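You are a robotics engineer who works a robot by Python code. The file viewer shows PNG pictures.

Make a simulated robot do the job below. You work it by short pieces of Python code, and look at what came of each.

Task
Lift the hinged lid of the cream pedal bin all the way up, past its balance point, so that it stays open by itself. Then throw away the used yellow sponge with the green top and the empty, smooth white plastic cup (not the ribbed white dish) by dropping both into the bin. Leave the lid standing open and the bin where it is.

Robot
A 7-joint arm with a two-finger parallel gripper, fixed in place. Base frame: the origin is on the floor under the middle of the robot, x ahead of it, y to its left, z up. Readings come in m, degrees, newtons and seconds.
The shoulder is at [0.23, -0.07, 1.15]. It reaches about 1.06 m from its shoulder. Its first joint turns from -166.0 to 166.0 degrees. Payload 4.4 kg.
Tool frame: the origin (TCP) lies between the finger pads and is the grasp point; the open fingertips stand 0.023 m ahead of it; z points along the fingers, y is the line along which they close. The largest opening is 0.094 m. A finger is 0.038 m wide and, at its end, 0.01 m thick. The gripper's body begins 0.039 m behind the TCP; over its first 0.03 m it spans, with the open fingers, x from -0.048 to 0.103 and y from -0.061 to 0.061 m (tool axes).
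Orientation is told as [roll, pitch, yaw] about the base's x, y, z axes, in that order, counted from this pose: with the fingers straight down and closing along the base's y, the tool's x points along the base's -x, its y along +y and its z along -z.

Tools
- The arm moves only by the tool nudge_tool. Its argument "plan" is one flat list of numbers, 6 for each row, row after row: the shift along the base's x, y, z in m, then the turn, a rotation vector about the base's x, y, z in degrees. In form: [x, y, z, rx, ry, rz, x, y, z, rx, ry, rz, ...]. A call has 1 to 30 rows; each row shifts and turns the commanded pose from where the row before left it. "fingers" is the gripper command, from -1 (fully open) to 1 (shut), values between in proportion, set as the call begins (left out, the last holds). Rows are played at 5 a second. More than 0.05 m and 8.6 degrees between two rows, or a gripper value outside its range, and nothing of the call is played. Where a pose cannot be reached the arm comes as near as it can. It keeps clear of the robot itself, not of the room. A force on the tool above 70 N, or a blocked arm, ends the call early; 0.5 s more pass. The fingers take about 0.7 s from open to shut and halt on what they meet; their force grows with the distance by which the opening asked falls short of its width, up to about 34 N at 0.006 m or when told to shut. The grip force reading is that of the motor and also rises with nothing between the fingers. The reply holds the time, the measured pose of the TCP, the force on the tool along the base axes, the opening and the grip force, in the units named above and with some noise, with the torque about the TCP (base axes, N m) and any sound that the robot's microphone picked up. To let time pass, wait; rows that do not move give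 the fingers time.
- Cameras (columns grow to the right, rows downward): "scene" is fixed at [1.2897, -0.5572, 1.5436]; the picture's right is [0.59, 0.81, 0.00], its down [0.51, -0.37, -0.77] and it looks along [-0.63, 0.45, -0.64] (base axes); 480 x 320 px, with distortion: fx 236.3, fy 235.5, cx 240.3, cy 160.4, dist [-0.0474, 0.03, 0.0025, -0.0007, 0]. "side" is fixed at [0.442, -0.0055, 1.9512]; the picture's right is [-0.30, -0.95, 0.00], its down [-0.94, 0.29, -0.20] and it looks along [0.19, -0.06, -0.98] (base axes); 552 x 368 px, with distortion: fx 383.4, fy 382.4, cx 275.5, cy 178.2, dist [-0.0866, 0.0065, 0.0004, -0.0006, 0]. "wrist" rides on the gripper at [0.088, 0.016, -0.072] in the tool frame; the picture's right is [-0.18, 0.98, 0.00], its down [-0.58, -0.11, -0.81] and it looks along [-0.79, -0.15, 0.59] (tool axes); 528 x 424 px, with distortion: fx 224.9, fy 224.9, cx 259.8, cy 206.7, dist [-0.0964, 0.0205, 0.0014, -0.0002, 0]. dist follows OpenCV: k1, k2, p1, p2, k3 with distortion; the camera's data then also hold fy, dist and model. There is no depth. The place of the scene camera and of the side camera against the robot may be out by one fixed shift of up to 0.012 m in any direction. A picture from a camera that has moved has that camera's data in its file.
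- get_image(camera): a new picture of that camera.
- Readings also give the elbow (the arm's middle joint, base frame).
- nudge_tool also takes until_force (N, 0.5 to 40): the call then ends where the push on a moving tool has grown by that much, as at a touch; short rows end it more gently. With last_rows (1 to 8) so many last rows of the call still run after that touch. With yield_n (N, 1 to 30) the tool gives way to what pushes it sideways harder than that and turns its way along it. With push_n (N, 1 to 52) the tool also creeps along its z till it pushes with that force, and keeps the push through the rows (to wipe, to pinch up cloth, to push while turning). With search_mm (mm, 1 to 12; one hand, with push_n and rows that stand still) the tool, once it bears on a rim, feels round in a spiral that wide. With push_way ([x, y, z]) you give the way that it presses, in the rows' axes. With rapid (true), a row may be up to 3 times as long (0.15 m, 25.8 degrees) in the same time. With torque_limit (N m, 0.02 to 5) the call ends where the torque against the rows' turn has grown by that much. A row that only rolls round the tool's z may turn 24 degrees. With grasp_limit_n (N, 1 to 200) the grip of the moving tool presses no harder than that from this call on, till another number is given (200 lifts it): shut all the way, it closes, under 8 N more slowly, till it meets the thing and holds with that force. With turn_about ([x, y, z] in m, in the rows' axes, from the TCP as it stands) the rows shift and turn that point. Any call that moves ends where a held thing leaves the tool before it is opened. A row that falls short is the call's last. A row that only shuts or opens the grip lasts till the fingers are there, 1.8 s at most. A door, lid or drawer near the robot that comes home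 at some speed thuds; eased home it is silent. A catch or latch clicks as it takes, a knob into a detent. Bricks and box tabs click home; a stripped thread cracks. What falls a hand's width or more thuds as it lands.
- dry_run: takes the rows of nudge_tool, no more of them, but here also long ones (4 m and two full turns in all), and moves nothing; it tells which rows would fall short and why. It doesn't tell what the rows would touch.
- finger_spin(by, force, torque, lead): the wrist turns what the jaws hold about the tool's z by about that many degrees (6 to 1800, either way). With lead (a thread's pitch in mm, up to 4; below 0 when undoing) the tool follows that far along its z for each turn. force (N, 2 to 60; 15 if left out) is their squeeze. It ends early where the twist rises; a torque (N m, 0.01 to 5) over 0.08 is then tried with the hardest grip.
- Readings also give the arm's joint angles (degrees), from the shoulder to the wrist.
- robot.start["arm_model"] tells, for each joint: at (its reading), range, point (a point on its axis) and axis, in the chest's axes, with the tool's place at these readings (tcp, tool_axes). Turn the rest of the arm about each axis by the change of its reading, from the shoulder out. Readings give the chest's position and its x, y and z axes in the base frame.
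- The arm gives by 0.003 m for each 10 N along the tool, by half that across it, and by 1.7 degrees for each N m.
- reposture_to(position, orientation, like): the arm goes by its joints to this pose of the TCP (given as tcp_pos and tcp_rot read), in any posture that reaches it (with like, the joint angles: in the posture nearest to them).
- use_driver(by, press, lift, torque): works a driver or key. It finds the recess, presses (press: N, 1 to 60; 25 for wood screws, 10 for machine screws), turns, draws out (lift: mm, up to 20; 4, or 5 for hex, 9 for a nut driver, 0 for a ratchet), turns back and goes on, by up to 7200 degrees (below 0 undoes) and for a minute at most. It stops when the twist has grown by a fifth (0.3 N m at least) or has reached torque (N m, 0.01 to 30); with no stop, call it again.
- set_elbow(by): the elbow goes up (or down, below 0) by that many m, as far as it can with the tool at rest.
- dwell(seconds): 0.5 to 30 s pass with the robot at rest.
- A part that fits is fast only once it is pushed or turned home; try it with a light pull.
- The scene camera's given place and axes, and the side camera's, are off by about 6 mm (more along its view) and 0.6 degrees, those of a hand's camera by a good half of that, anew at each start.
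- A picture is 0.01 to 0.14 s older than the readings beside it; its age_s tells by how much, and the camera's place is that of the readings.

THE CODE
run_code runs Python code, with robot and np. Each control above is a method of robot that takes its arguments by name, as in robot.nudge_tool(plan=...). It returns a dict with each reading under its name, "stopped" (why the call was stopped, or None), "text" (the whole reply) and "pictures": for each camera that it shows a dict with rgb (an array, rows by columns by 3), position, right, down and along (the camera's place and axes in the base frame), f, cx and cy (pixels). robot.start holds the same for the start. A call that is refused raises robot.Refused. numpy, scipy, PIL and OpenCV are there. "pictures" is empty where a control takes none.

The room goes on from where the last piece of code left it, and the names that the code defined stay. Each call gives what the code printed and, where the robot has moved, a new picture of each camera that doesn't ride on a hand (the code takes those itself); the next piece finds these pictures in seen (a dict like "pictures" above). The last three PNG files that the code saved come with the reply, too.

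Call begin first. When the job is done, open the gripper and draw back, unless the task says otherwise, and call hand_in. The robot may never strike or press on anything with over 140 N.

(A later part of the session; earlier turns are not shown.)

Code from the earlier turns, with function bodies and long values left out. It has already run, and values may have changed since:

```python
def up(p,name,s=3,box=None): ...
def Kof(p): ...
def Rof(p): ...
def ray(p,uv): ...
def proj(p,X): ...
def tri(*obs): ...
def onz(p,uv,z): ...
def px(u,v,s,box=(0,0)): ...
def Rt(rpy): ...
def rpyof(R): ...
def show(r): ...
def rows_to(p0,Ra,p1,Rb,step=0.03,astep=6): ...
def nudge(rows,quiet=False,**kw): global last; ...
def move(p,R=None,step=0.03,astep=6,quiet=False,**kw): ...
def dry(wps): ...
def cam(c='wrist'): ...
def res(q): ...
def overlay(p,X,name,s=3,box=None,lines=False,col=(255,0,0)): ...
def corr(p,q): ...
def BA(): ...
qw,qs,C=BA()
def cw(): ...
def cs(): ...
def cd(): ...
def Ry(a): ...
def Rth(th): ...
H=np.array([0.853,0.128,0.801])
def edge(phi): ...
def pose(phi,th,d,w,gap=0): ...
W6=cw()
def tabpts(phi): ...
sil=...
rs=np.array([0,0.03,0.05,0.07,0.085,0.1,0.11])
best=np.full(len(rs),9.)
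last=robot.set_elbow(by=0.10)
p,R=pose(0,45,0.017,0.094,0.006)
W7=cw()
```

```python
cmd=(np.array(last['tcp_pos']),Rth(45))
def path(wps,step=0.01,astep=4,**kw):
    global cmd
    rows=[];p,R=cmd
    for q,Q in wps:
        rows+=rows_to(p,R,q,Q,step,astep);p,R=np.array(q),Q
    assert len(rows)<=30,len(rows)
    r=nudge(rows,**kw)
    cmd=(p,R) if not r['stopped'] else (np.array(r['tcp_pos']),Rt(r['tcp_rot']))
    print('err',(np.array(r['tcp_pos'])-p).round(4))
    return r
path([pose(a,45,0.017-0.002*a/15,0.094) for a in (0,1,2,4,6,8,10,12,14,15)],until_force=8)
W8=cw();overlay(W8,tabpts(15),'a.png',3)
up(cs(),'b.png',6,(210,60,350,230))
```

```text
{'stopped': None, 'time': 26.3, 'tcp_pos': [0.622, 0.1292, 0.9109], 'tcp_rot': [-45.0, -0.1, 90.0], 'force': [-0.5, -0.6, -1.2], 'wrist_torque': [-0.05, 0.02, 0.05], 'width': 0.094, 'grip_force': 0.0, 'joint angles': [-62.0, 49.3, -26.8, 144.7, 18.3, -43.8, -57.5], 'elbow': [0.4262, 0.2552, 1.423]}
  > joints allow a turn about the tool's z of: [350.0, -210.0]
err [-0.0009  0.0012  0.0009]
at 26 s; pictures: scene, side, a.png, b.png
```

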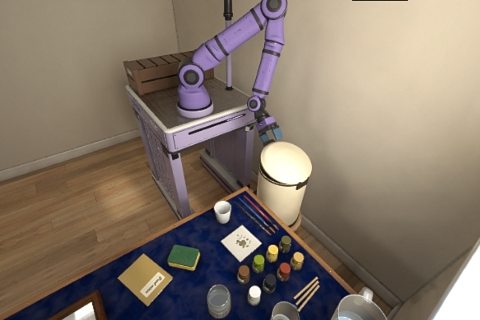

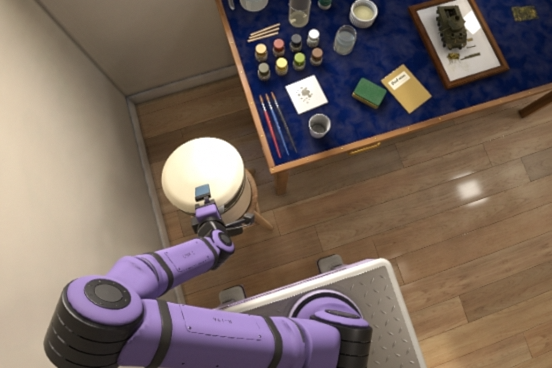

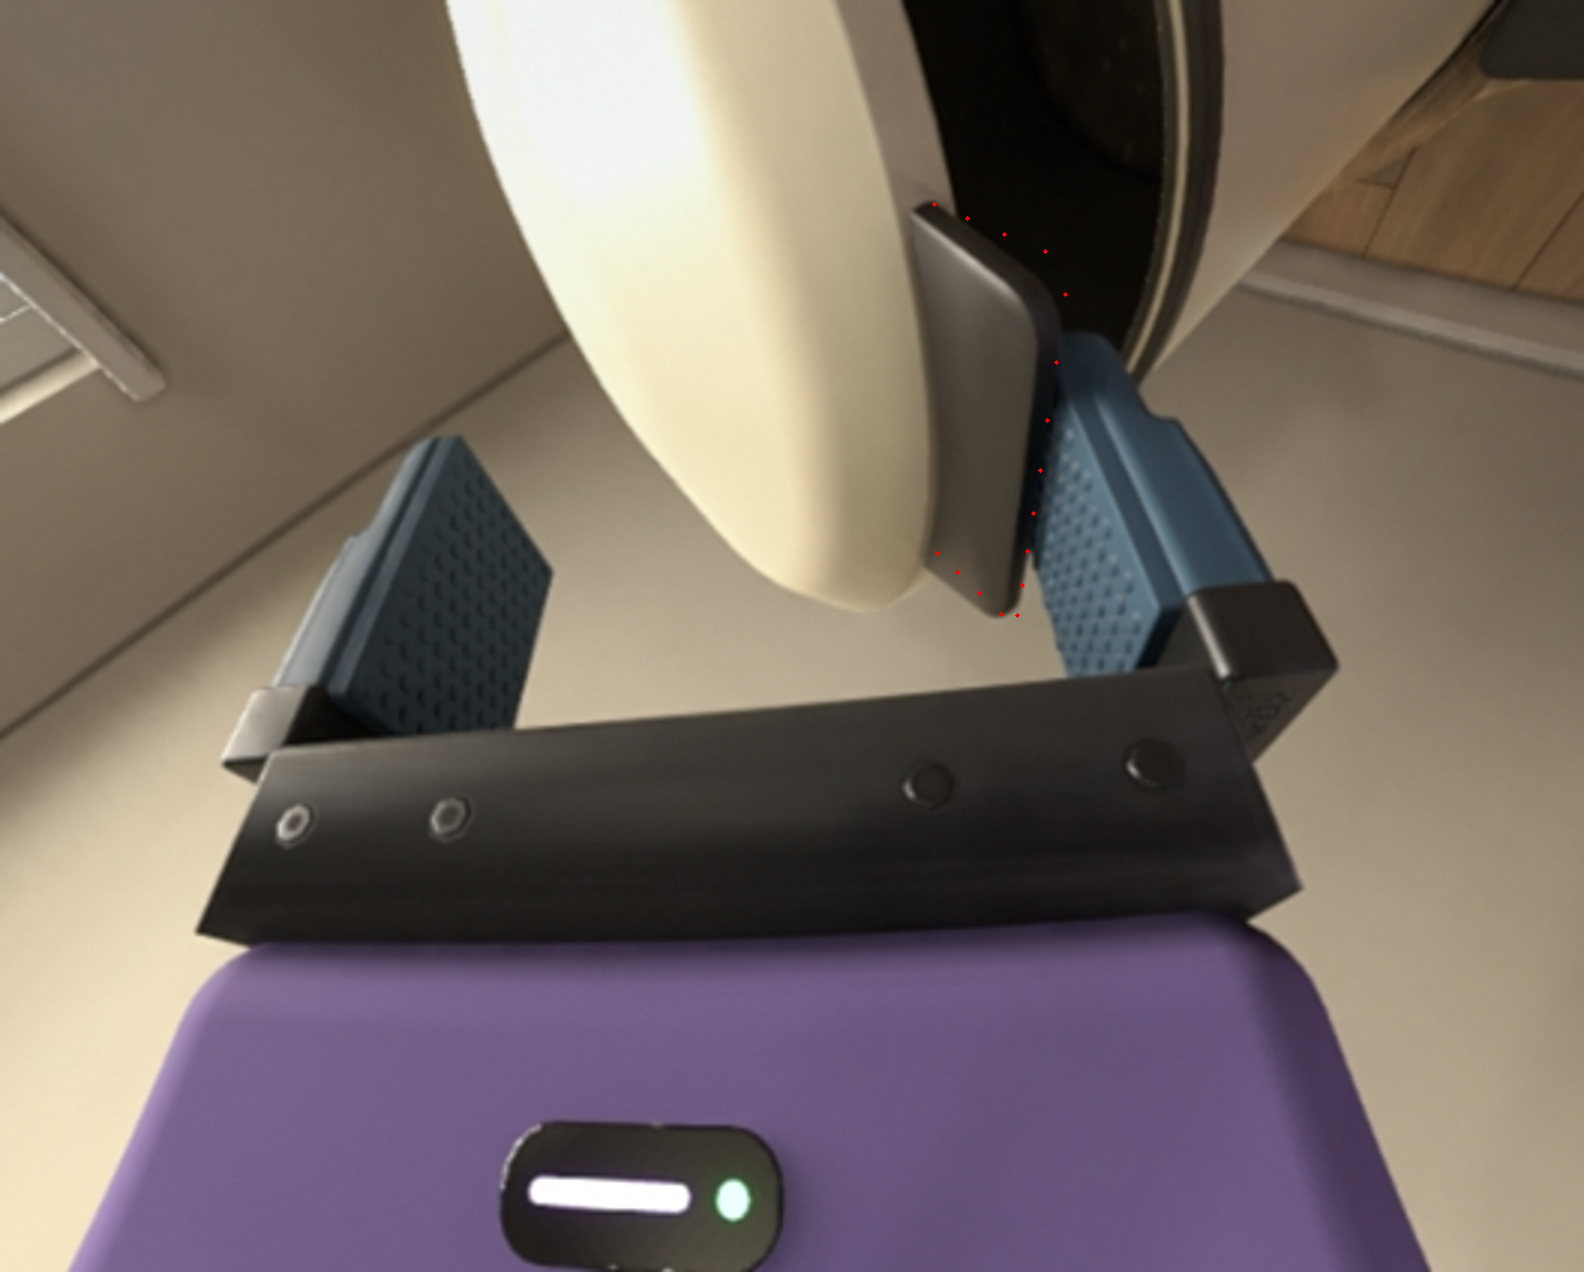

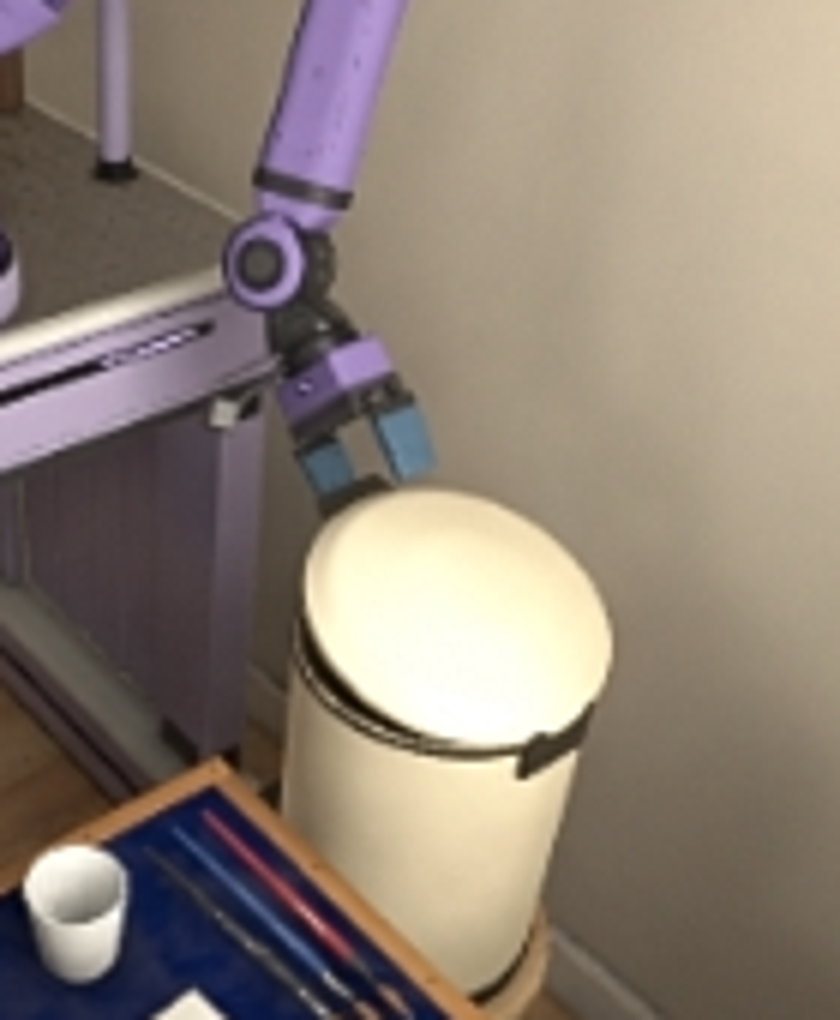

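```python
path([pose(a,45,0.015-0.001*(a-15)/15,0.094) for a in (17,19,21,23,25,27,29,30)],until_force=8)
W9=cw();overlay(W9,tabpts(30.5),'a.png',3)
```

```text
{'stopped': None, 'time': 29.4, 'tcp_pos': [0.6491, 0.1287, 0.9752], 'tcp_rot': [-45.0, -0.1, 90.1], 'force': [-1.9, 0.4, -0.7], 'wrist_torque': [0.01, 0.05, 0.04], 'width': 0.094, 'grip_force': 0.1, 'joint angles': [-63.2, 39.2, -32.4, 143.9, 16.3, -34.4, -63.1], 'elbow': [0.3956, 0.2084, 1.4891]}
  > joints allow a turn about the tool's z of: [340.0, -220.0]
err [-0.      0.0007  0.0002]
at 29 s; pictures: scene, side, a.png
```

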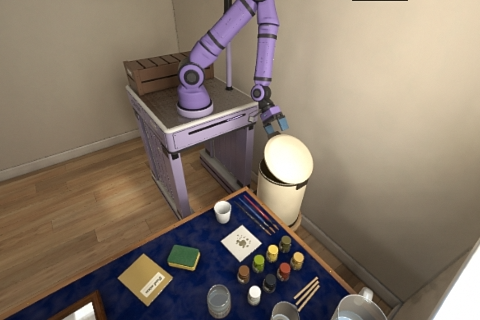

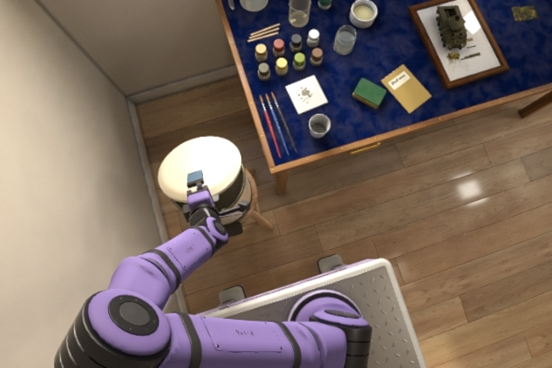

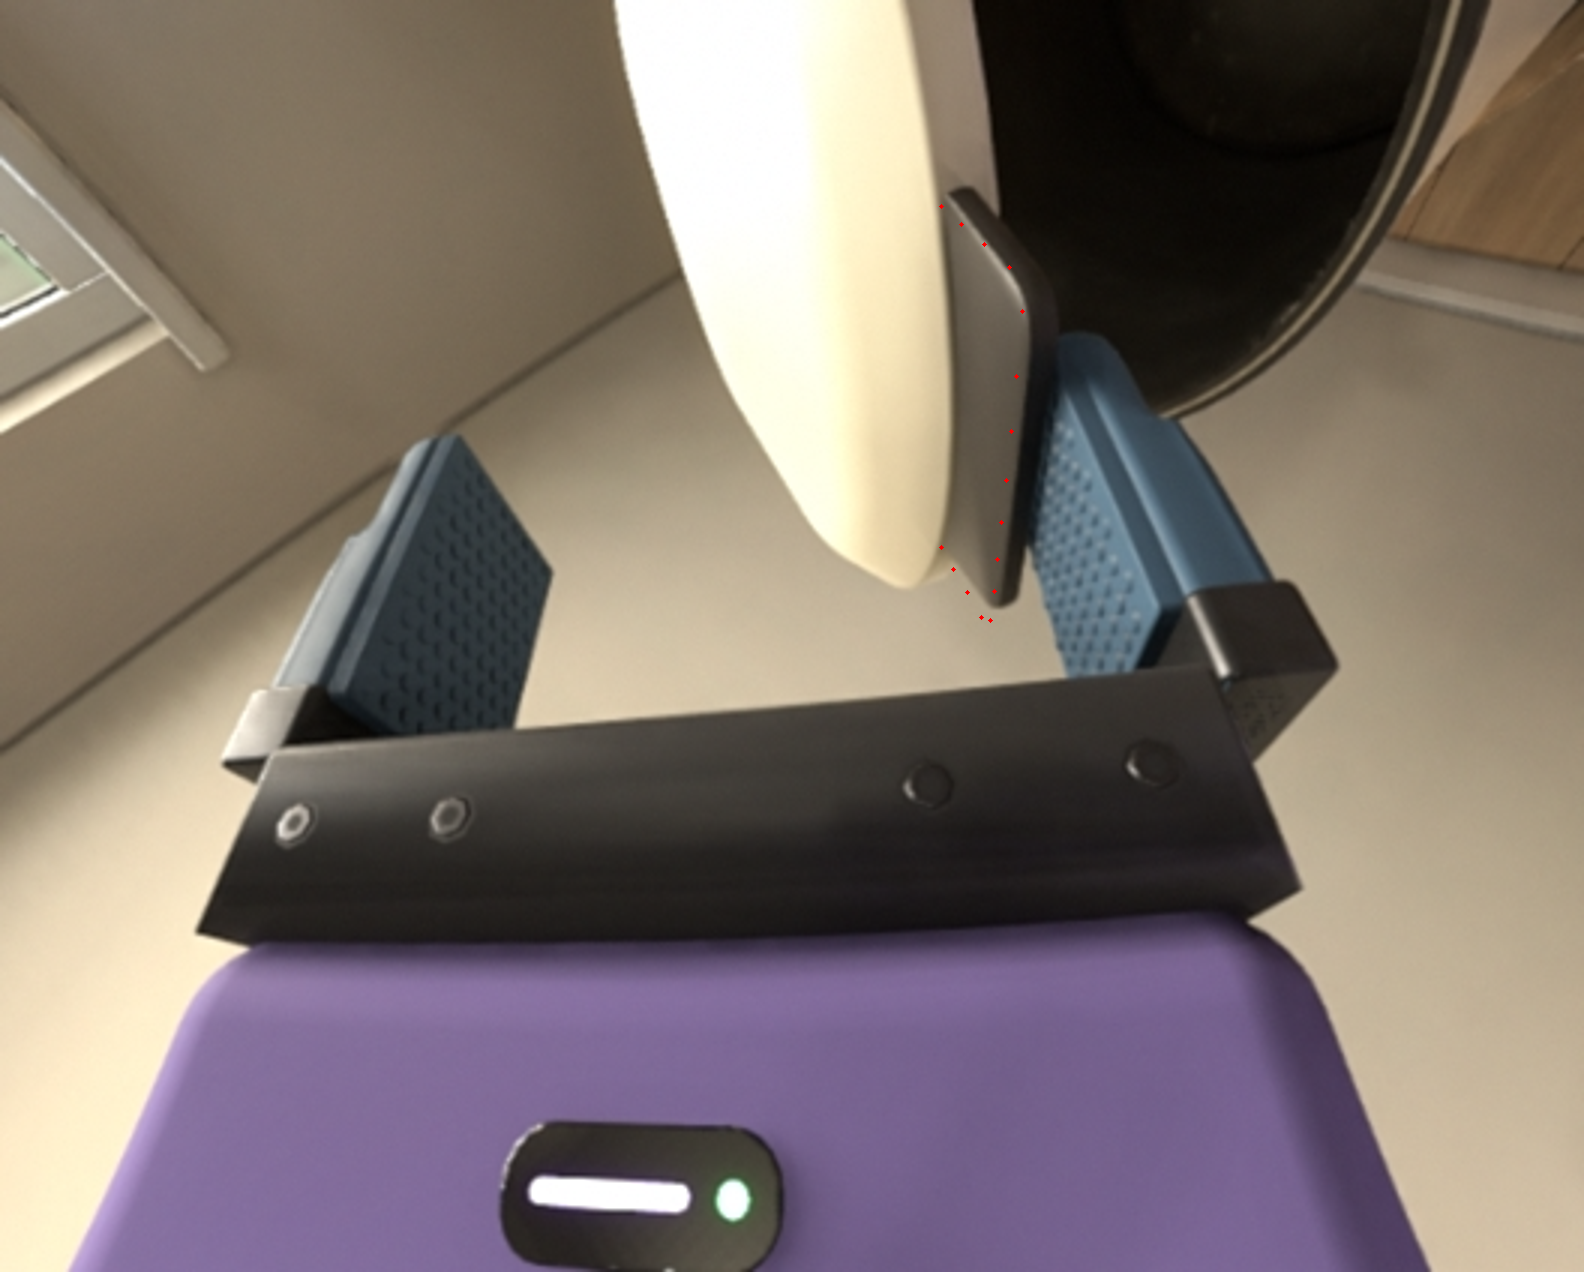

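```python
def ony(p,uv,y):
    o,d=ray(p,uv); return (o+d*(y-o[1])/d[1]).round(4)
for W,u in [(W6,(871,150)),(W7,(863,243)),(W8,(912,212)),(W9,(946,196))]:
    X=ony(W,px(*u,3),0.090); v=X-H; print(X,np.hypot(v[0],v[2]).round(4),np.degrees(np.arctan2(v[2],-v[0])).round(1))
path([pose(a,45,0.014+0.002*(a-30)/13,0.094) for a in (32,34,36,38,40,42,43)],until_force=8)
W10=cw();overlay(W10,tabpts(43),'a.png',3)
```

```text
[0.605  0.09   0.8131] 0.2483 2.8
[0.6101 0.09   0.8075] 0.243 1.5
[0.62   0.09   0.8727] 0.2438 17.1
[0.6464 0.09   0.9261] 0.2415 31.2
{'stopped': None, 'time': 32.4, 'tcp_pos': [0.6864, 0.1289, 1.0221], 'tcp_rot': [-45.0, -0.1, 90.0], 'force': [-0.5, 0.6, -0.7], 'wrist_torque': [-0.04, -0.01, -0.01], 'width': 0.094, 'grip_force': 0.2, 'joint angles': [-63.1, 33.4, -37.0, 139.8, 14.4, -25.9, -67.4], 'elbow': [0.3804, 0.1729, 1.5228]}
  > joints allow a turn about the tool's z of: [350.0, -220.0]
err [-0.0003  0.0009  0.0001]
at 32 s; pictures: scene, side, a.png
```

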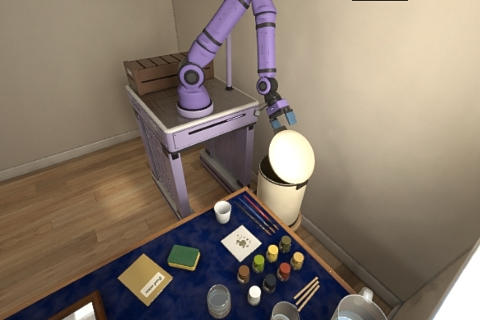

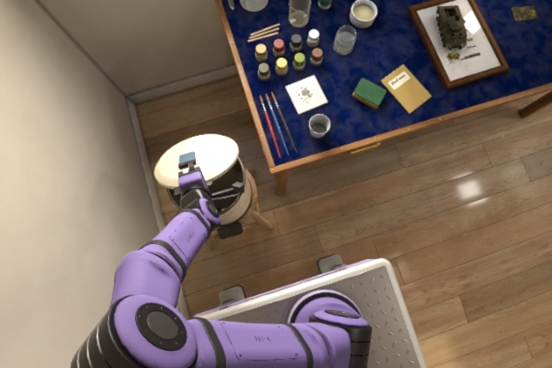

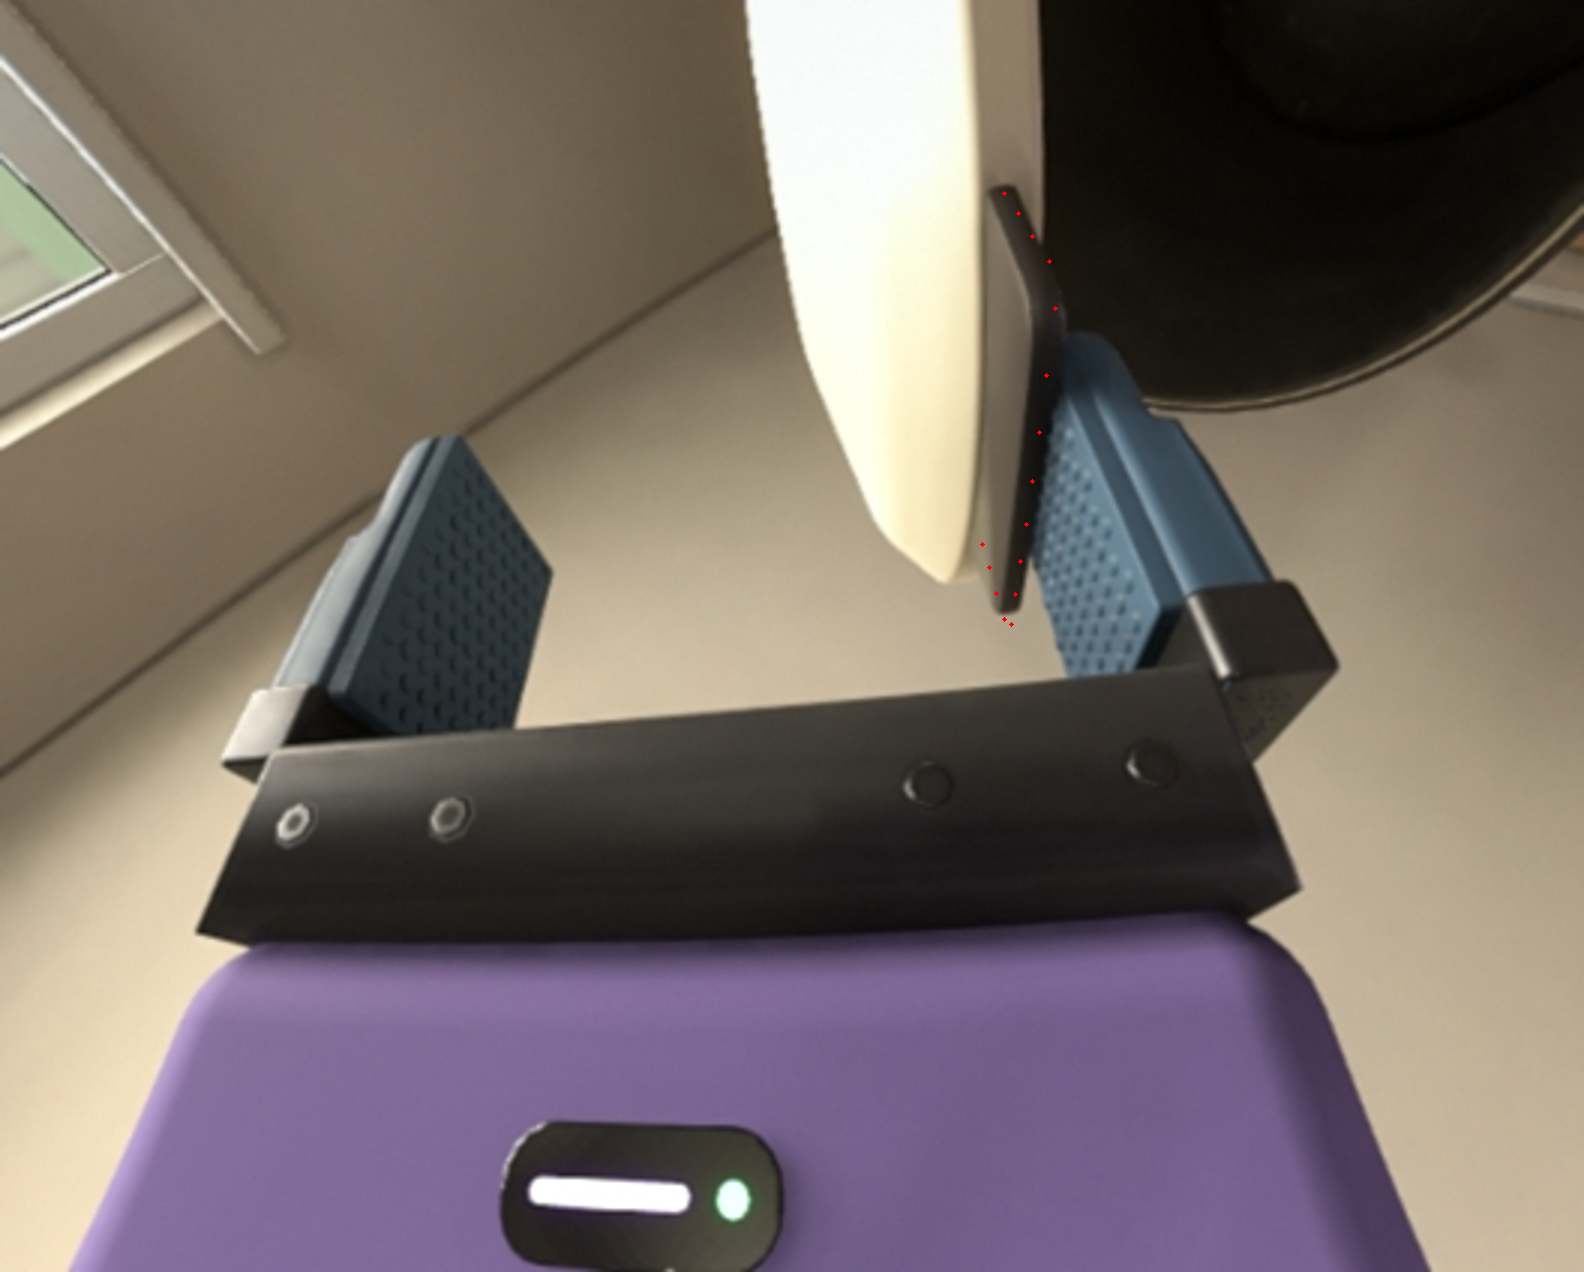

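```python
def fw(w): return 1-2*w/0.094
for a,w_ in [(45,0.075),(47,0.055),(49,0.036)]:
    path([pose(a,88-a,0.015,w_)],fingers=fw(w_),quiet=True)
show(last)
W11=cw();overlay(W11,tabpts(49),'a.png',3)
```

```text
err [-0.0005  0.0012 -0.    ]
err [-0.0007  0.0013  0.0007]
err [0.0004 0.0004 0.0008]
{'stopped': None, 'time': 34.6, 'tcp_pos': [0.6879, 0.1284, 1.0215], 'tcp_rot': [-39.0, -0.1, 90.1], 'force': [-0.3, 0.9, 0.3], 'wrist_torque': [0.0, 0.01, 0.04], 'width': 0.0363, 'grip_force': 0.2, 'joint angles': [-60.2, 31.4, -34.9, 138.0, 11.4, -18.5, -67.2], 'elbow': [0.3873, 0.1558, 1.5281]}
  > joints allow a turn about the tool's z of: [350.0, -220.0]
at 35 s; pictures: scene, side, a.png
```

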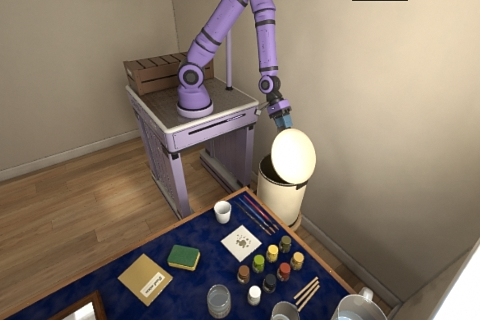

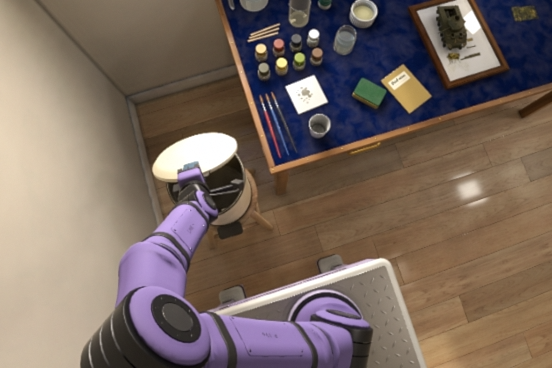

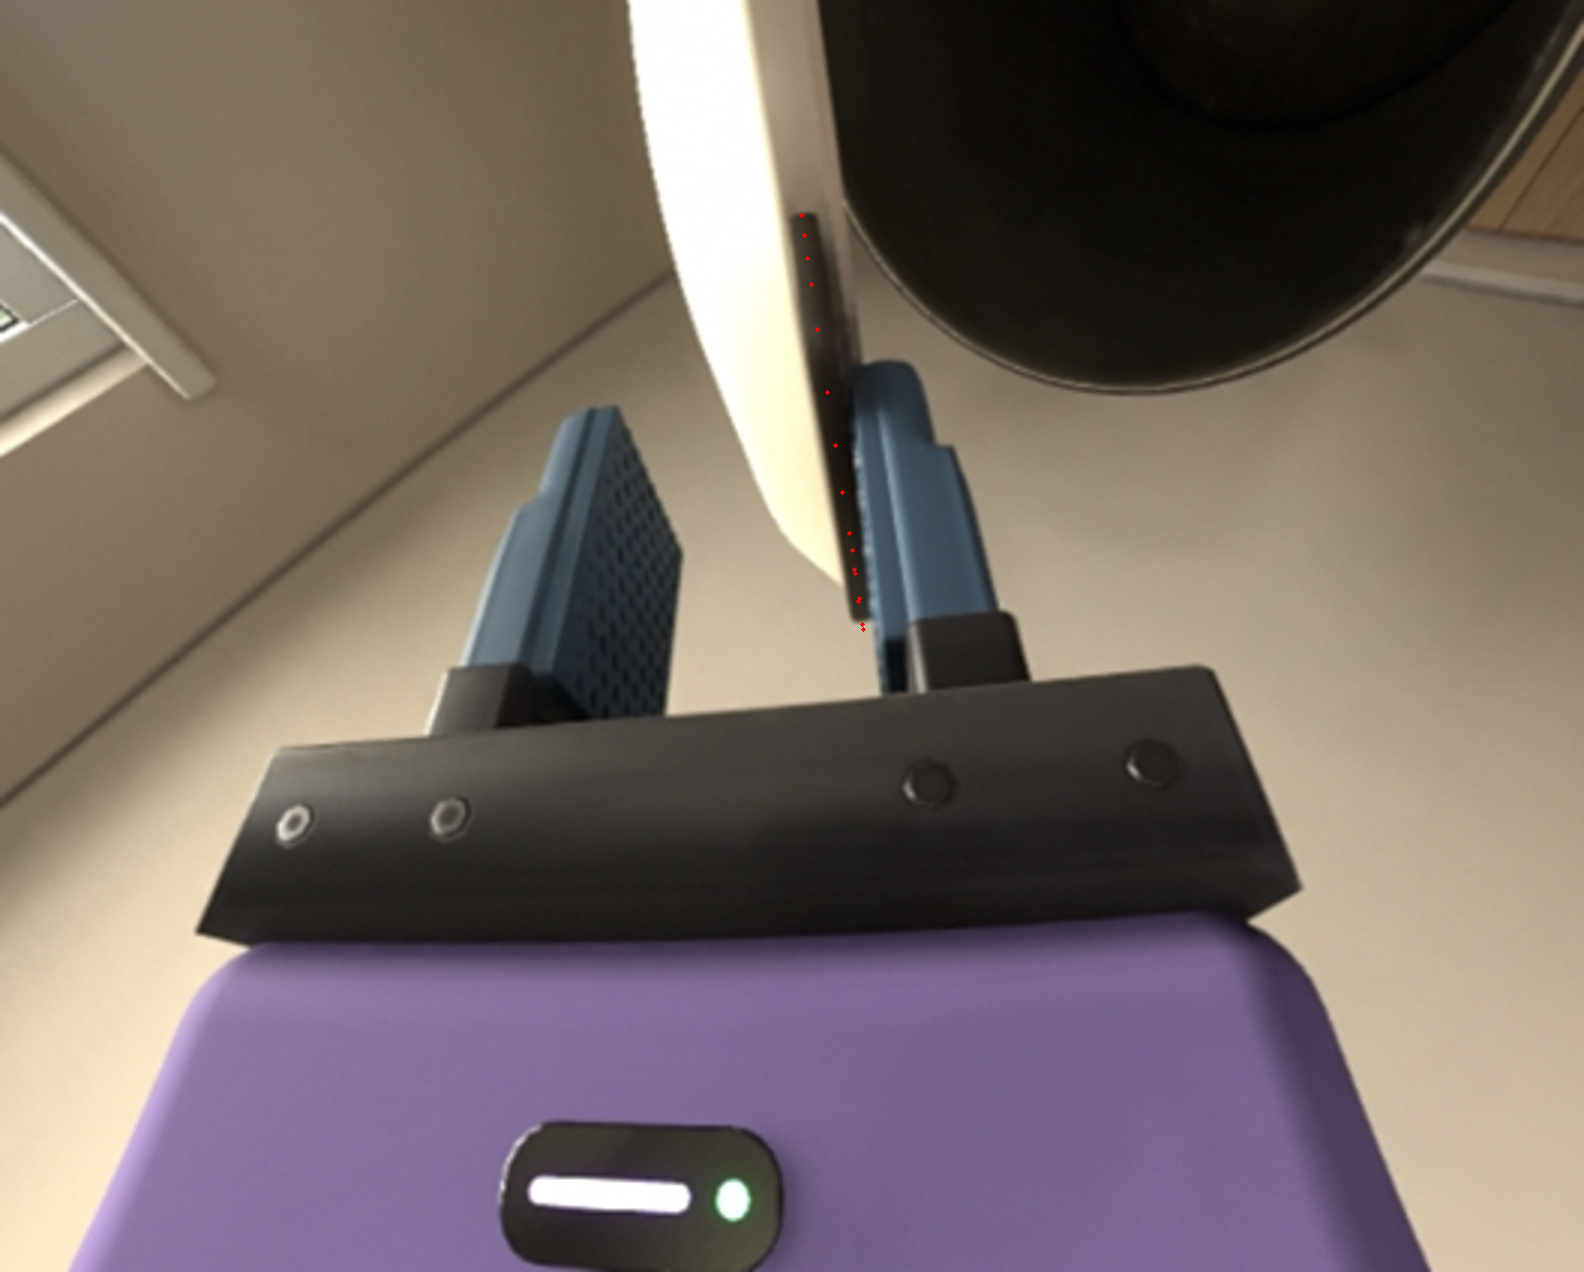

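```python
path([pose(51.3,88-51.3,0.0145,0.014)],fingers=fw(0.014),quiet=True)
path([pose(a,88-a,0.0145,0.014) for a in (53,54.5,56,57.5,59,60.5,62,63.5,65,66.5,68)],until_force=6)
W12=cw();overlay(W12,tabpts(68),'a.png',3)
```

```text
err [-0.0021 -0.0005  0.0009]
{'stopped': None, 'time': 39.0, 'tcp_pos': [0.7555, 0.1291, 1.06], 'tcp_rot': [-19.9, 0.1, 90.1], 'force': [0.5, 1.1, -0.7], 'wrist_torque': [0.0, 0.05, 0.0], 'width': 0.0142, 'grip_force': 0.3, 'joint angles': [-39.8, 27.4, -20.2, 120.6, 5.1, 15.0, -71.4], 'elbow': [0.4313, 0.0795, 1.5469]}
  > joints allow a turn about the tool's z of: [300.0, -160.0]
err [-0.0021  0.0011  0.0007]
at 39 s; pictures: scene, side, a.png
```

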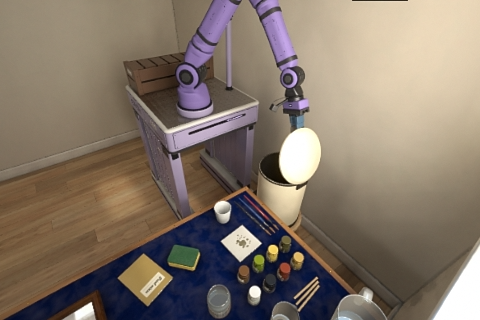

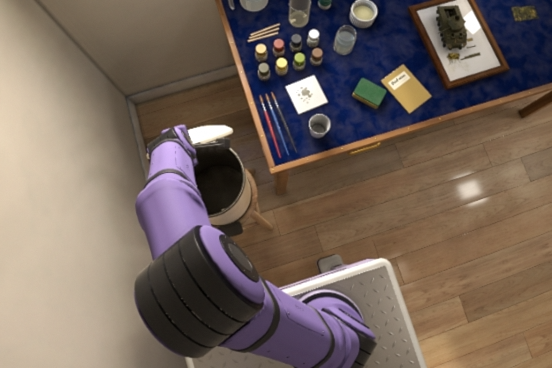

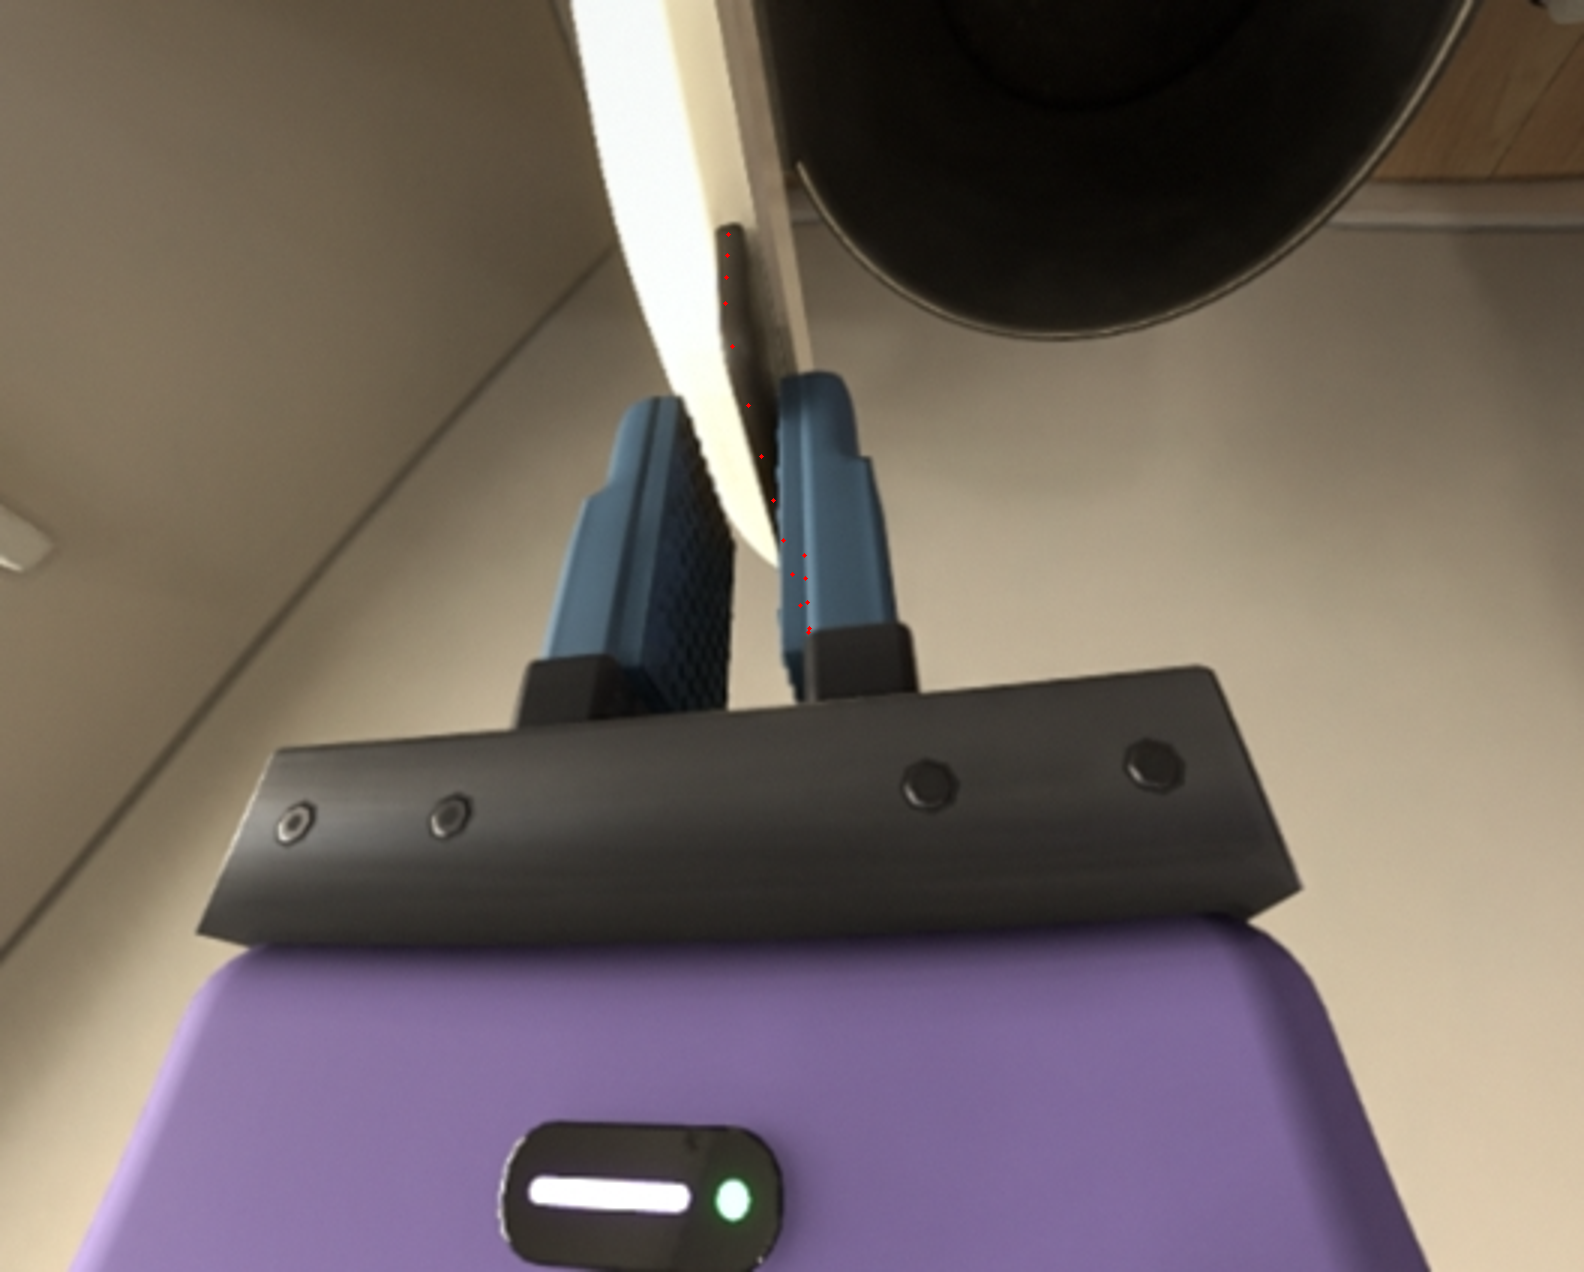

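```python
path([pose(a,88-a,0.015,0.014) for a in np.linspace(69.5,90,15)],until_force=3.5)
W13=cw();overlay(W13,tabpts(90),'a.png',3)
up(cs(),'b.png',6,(230,70,370,240))
```

```text
{'stopped': None, 'time': 43.8, 'tcp_pos': [0.8594, 0.127, 1.0768], 'tcp_rot': [2.5, 0.1, 90.0], 'force': [0.2, -0.4, 0.0], 'wrist_torque': [-0.03, 0.01, 0.01], 'width': 0.0142, 'grip_force': 0.1, 'joint angles': [-26.0, 39.0, -12.8, 91.7, 10.8, 52.7, -80.9], 'elbow': [0.5245, 0.0628, 1.4891]}
  > joints allow a turn about the tool's z of: [290.0, -140.0]
err [-0.0019 -0.001   0.001 ]
at 44 s; pictures: scene, side, a.png, b.png
```

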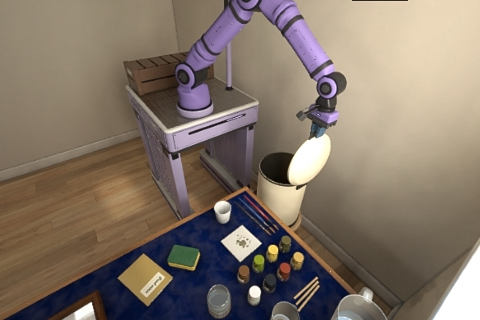

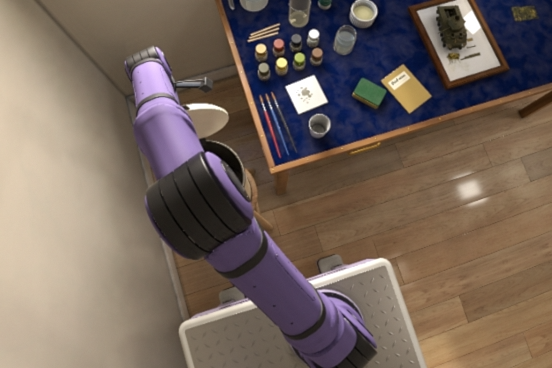

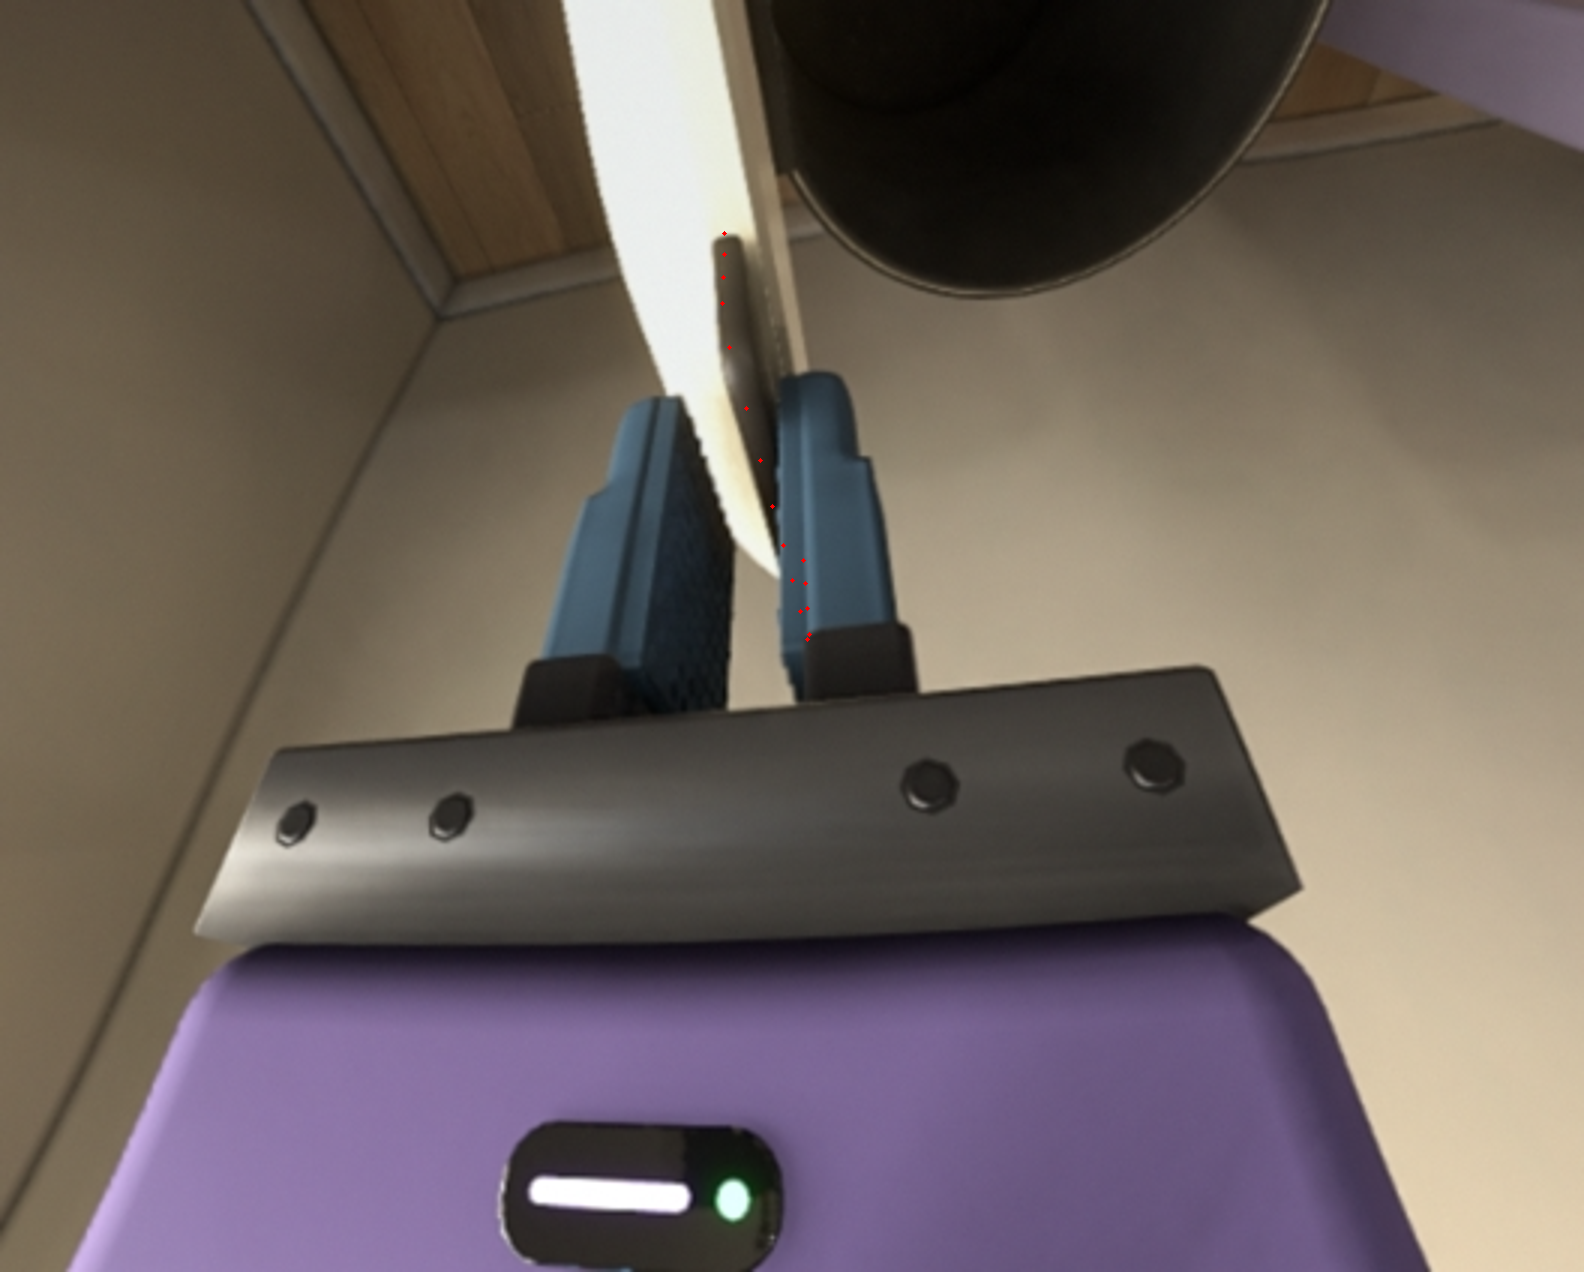

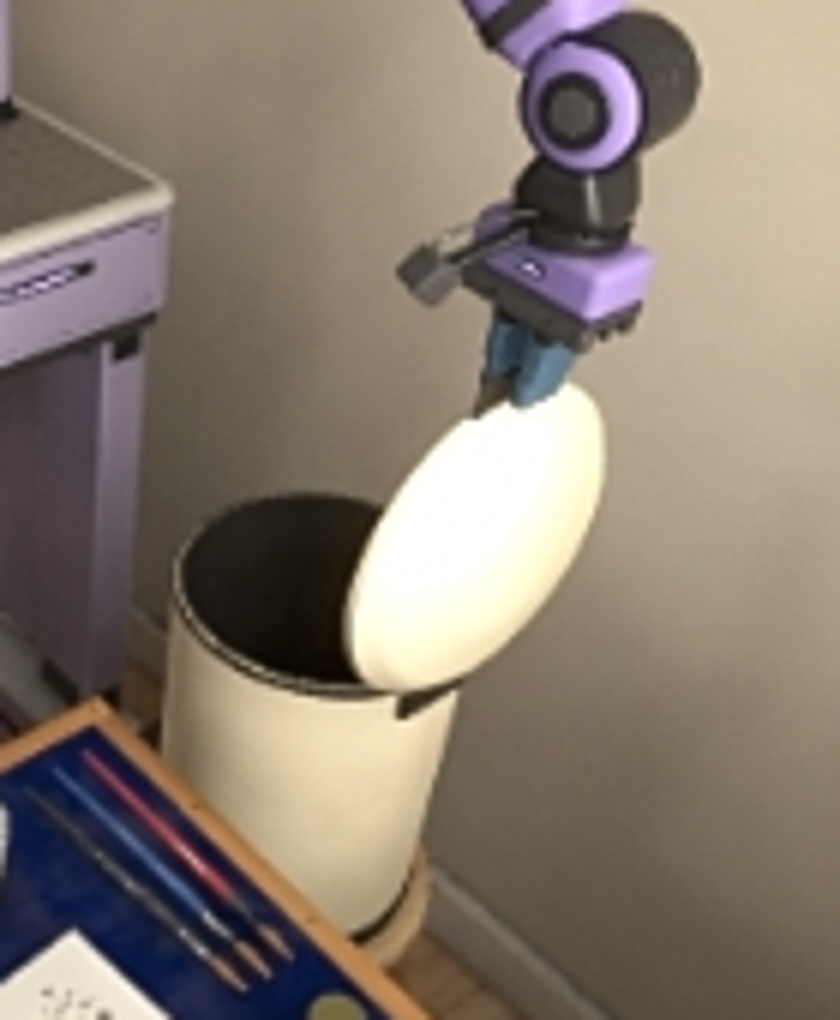

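```python
path([pose(a,88-a,0.0135,0.014) for a in np.linspace(90.5,98,16)],until_force=2)
last=robot.dwell(seconds=1);show(last)
W14=cw();overlay(W14,tabpts(98),'a.png',3)
```

```text
{'stopped': "stopped in row 12: the force on the tool changed by as much as was asked; the commanded pose now lies on the row's line, as far along as the tool got", 'time': 46.7, 'tcp_pos': [0.8841, 0.1289, 1.0743], 'tcp_rot': [7.2, 0.2, 90.0], 'force': [-0.4, -0.3, 0.5], 'wrist_torque': [0.0, 0.0, 0.03], 'width': 0.0143, 'grip_force': 0.1, 'joint angles': [-23.9, 43.2, -11.8, 84.0, 11.1, 61.1, -81.2], 'elbow': [0.5528, 0.0643, 1.4615]}
  > joints allow a turn about the tool's z of: [290.0, -140.0]
  > stopped in row 12: the force on the tool changed by as much as was asked; the commanded pose now lies on the row's line, as far along as the tool got
err [-0.0156  0.0009  0.0009]
{'stopped': None, 'time': 47.7, 'tcp_pos': [0.8852, 0.1285, 1.0755], 'tcp_rot': [7.8, -0.1, 90.0], 'force': [-0.3, -0.2, 0.3], 'wrist_torque': [0.0, 0.0, -0.03], 'width': 0.0143, 'grip_force': 0.7, 'joint angles': [-23.6, 43.2, -11.6, 83.7, 11.3, 61.6, -81.4], 'elbow': [0.5534, 0.0627, 1.4586]}
  > mean force: [-0.68, 0.43, -0.11]
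at 48 s; pictures: scene, side, a.png
```

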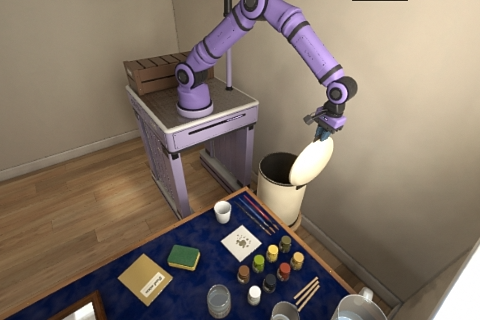

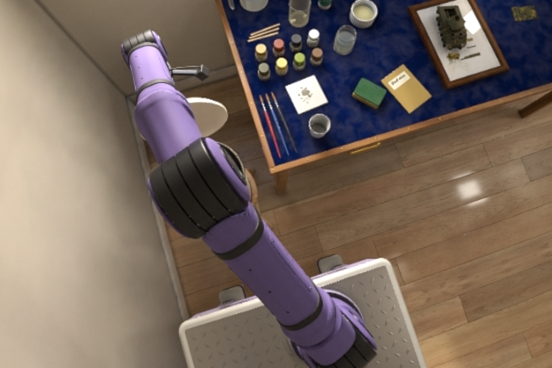

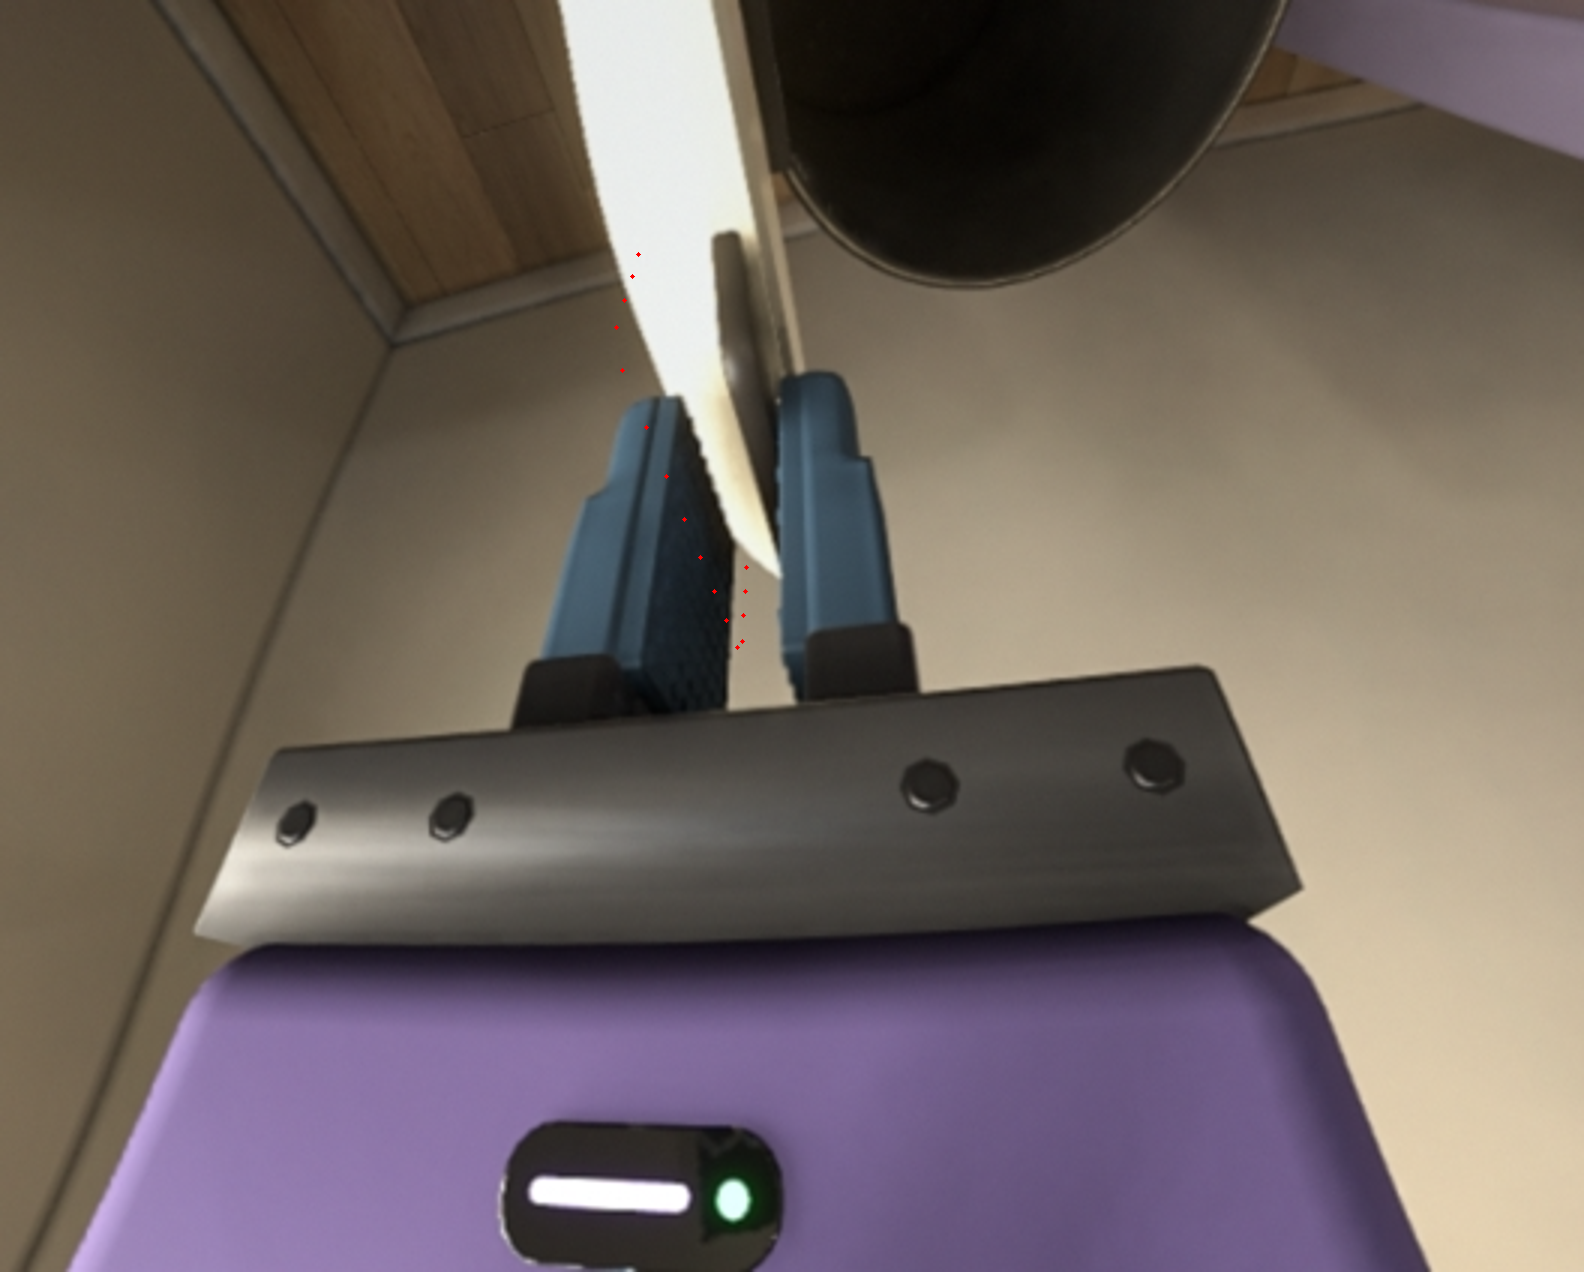

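```python
import re
def meanf(r):
    m=re.search(r'mean force: \[([^\]]*)\]',r['text']); return np.array([float(x) for x in m.group(1).split(',')])
cmd=(np.array(last['tcp_pos']),Rt(last['tcp_rot']))
phi=95.0
for i in range(8):
    phi+=0.5
    q,Q=pose(phi,88-phi,0.0135,0.014)
    r=nudge(rows_to(cmd[0],cmd[1],q,Q,0.002),quiet=True);cmd=(q,Q)
    last=robot.dwell(seconds=0.8);F=meanf(last);print(phi,last['tcp_pos'],F)
    if np.linalg.norm(F)>2.0: break
W15=cw();overlay(W15,tabpts(phi),'a.png',3)
```

```text
95.5 [0.8847, 0.1279, 1.0758] [-5.01  0.69  1.32]
at 49 s; pictures: scene, side, a.png
```

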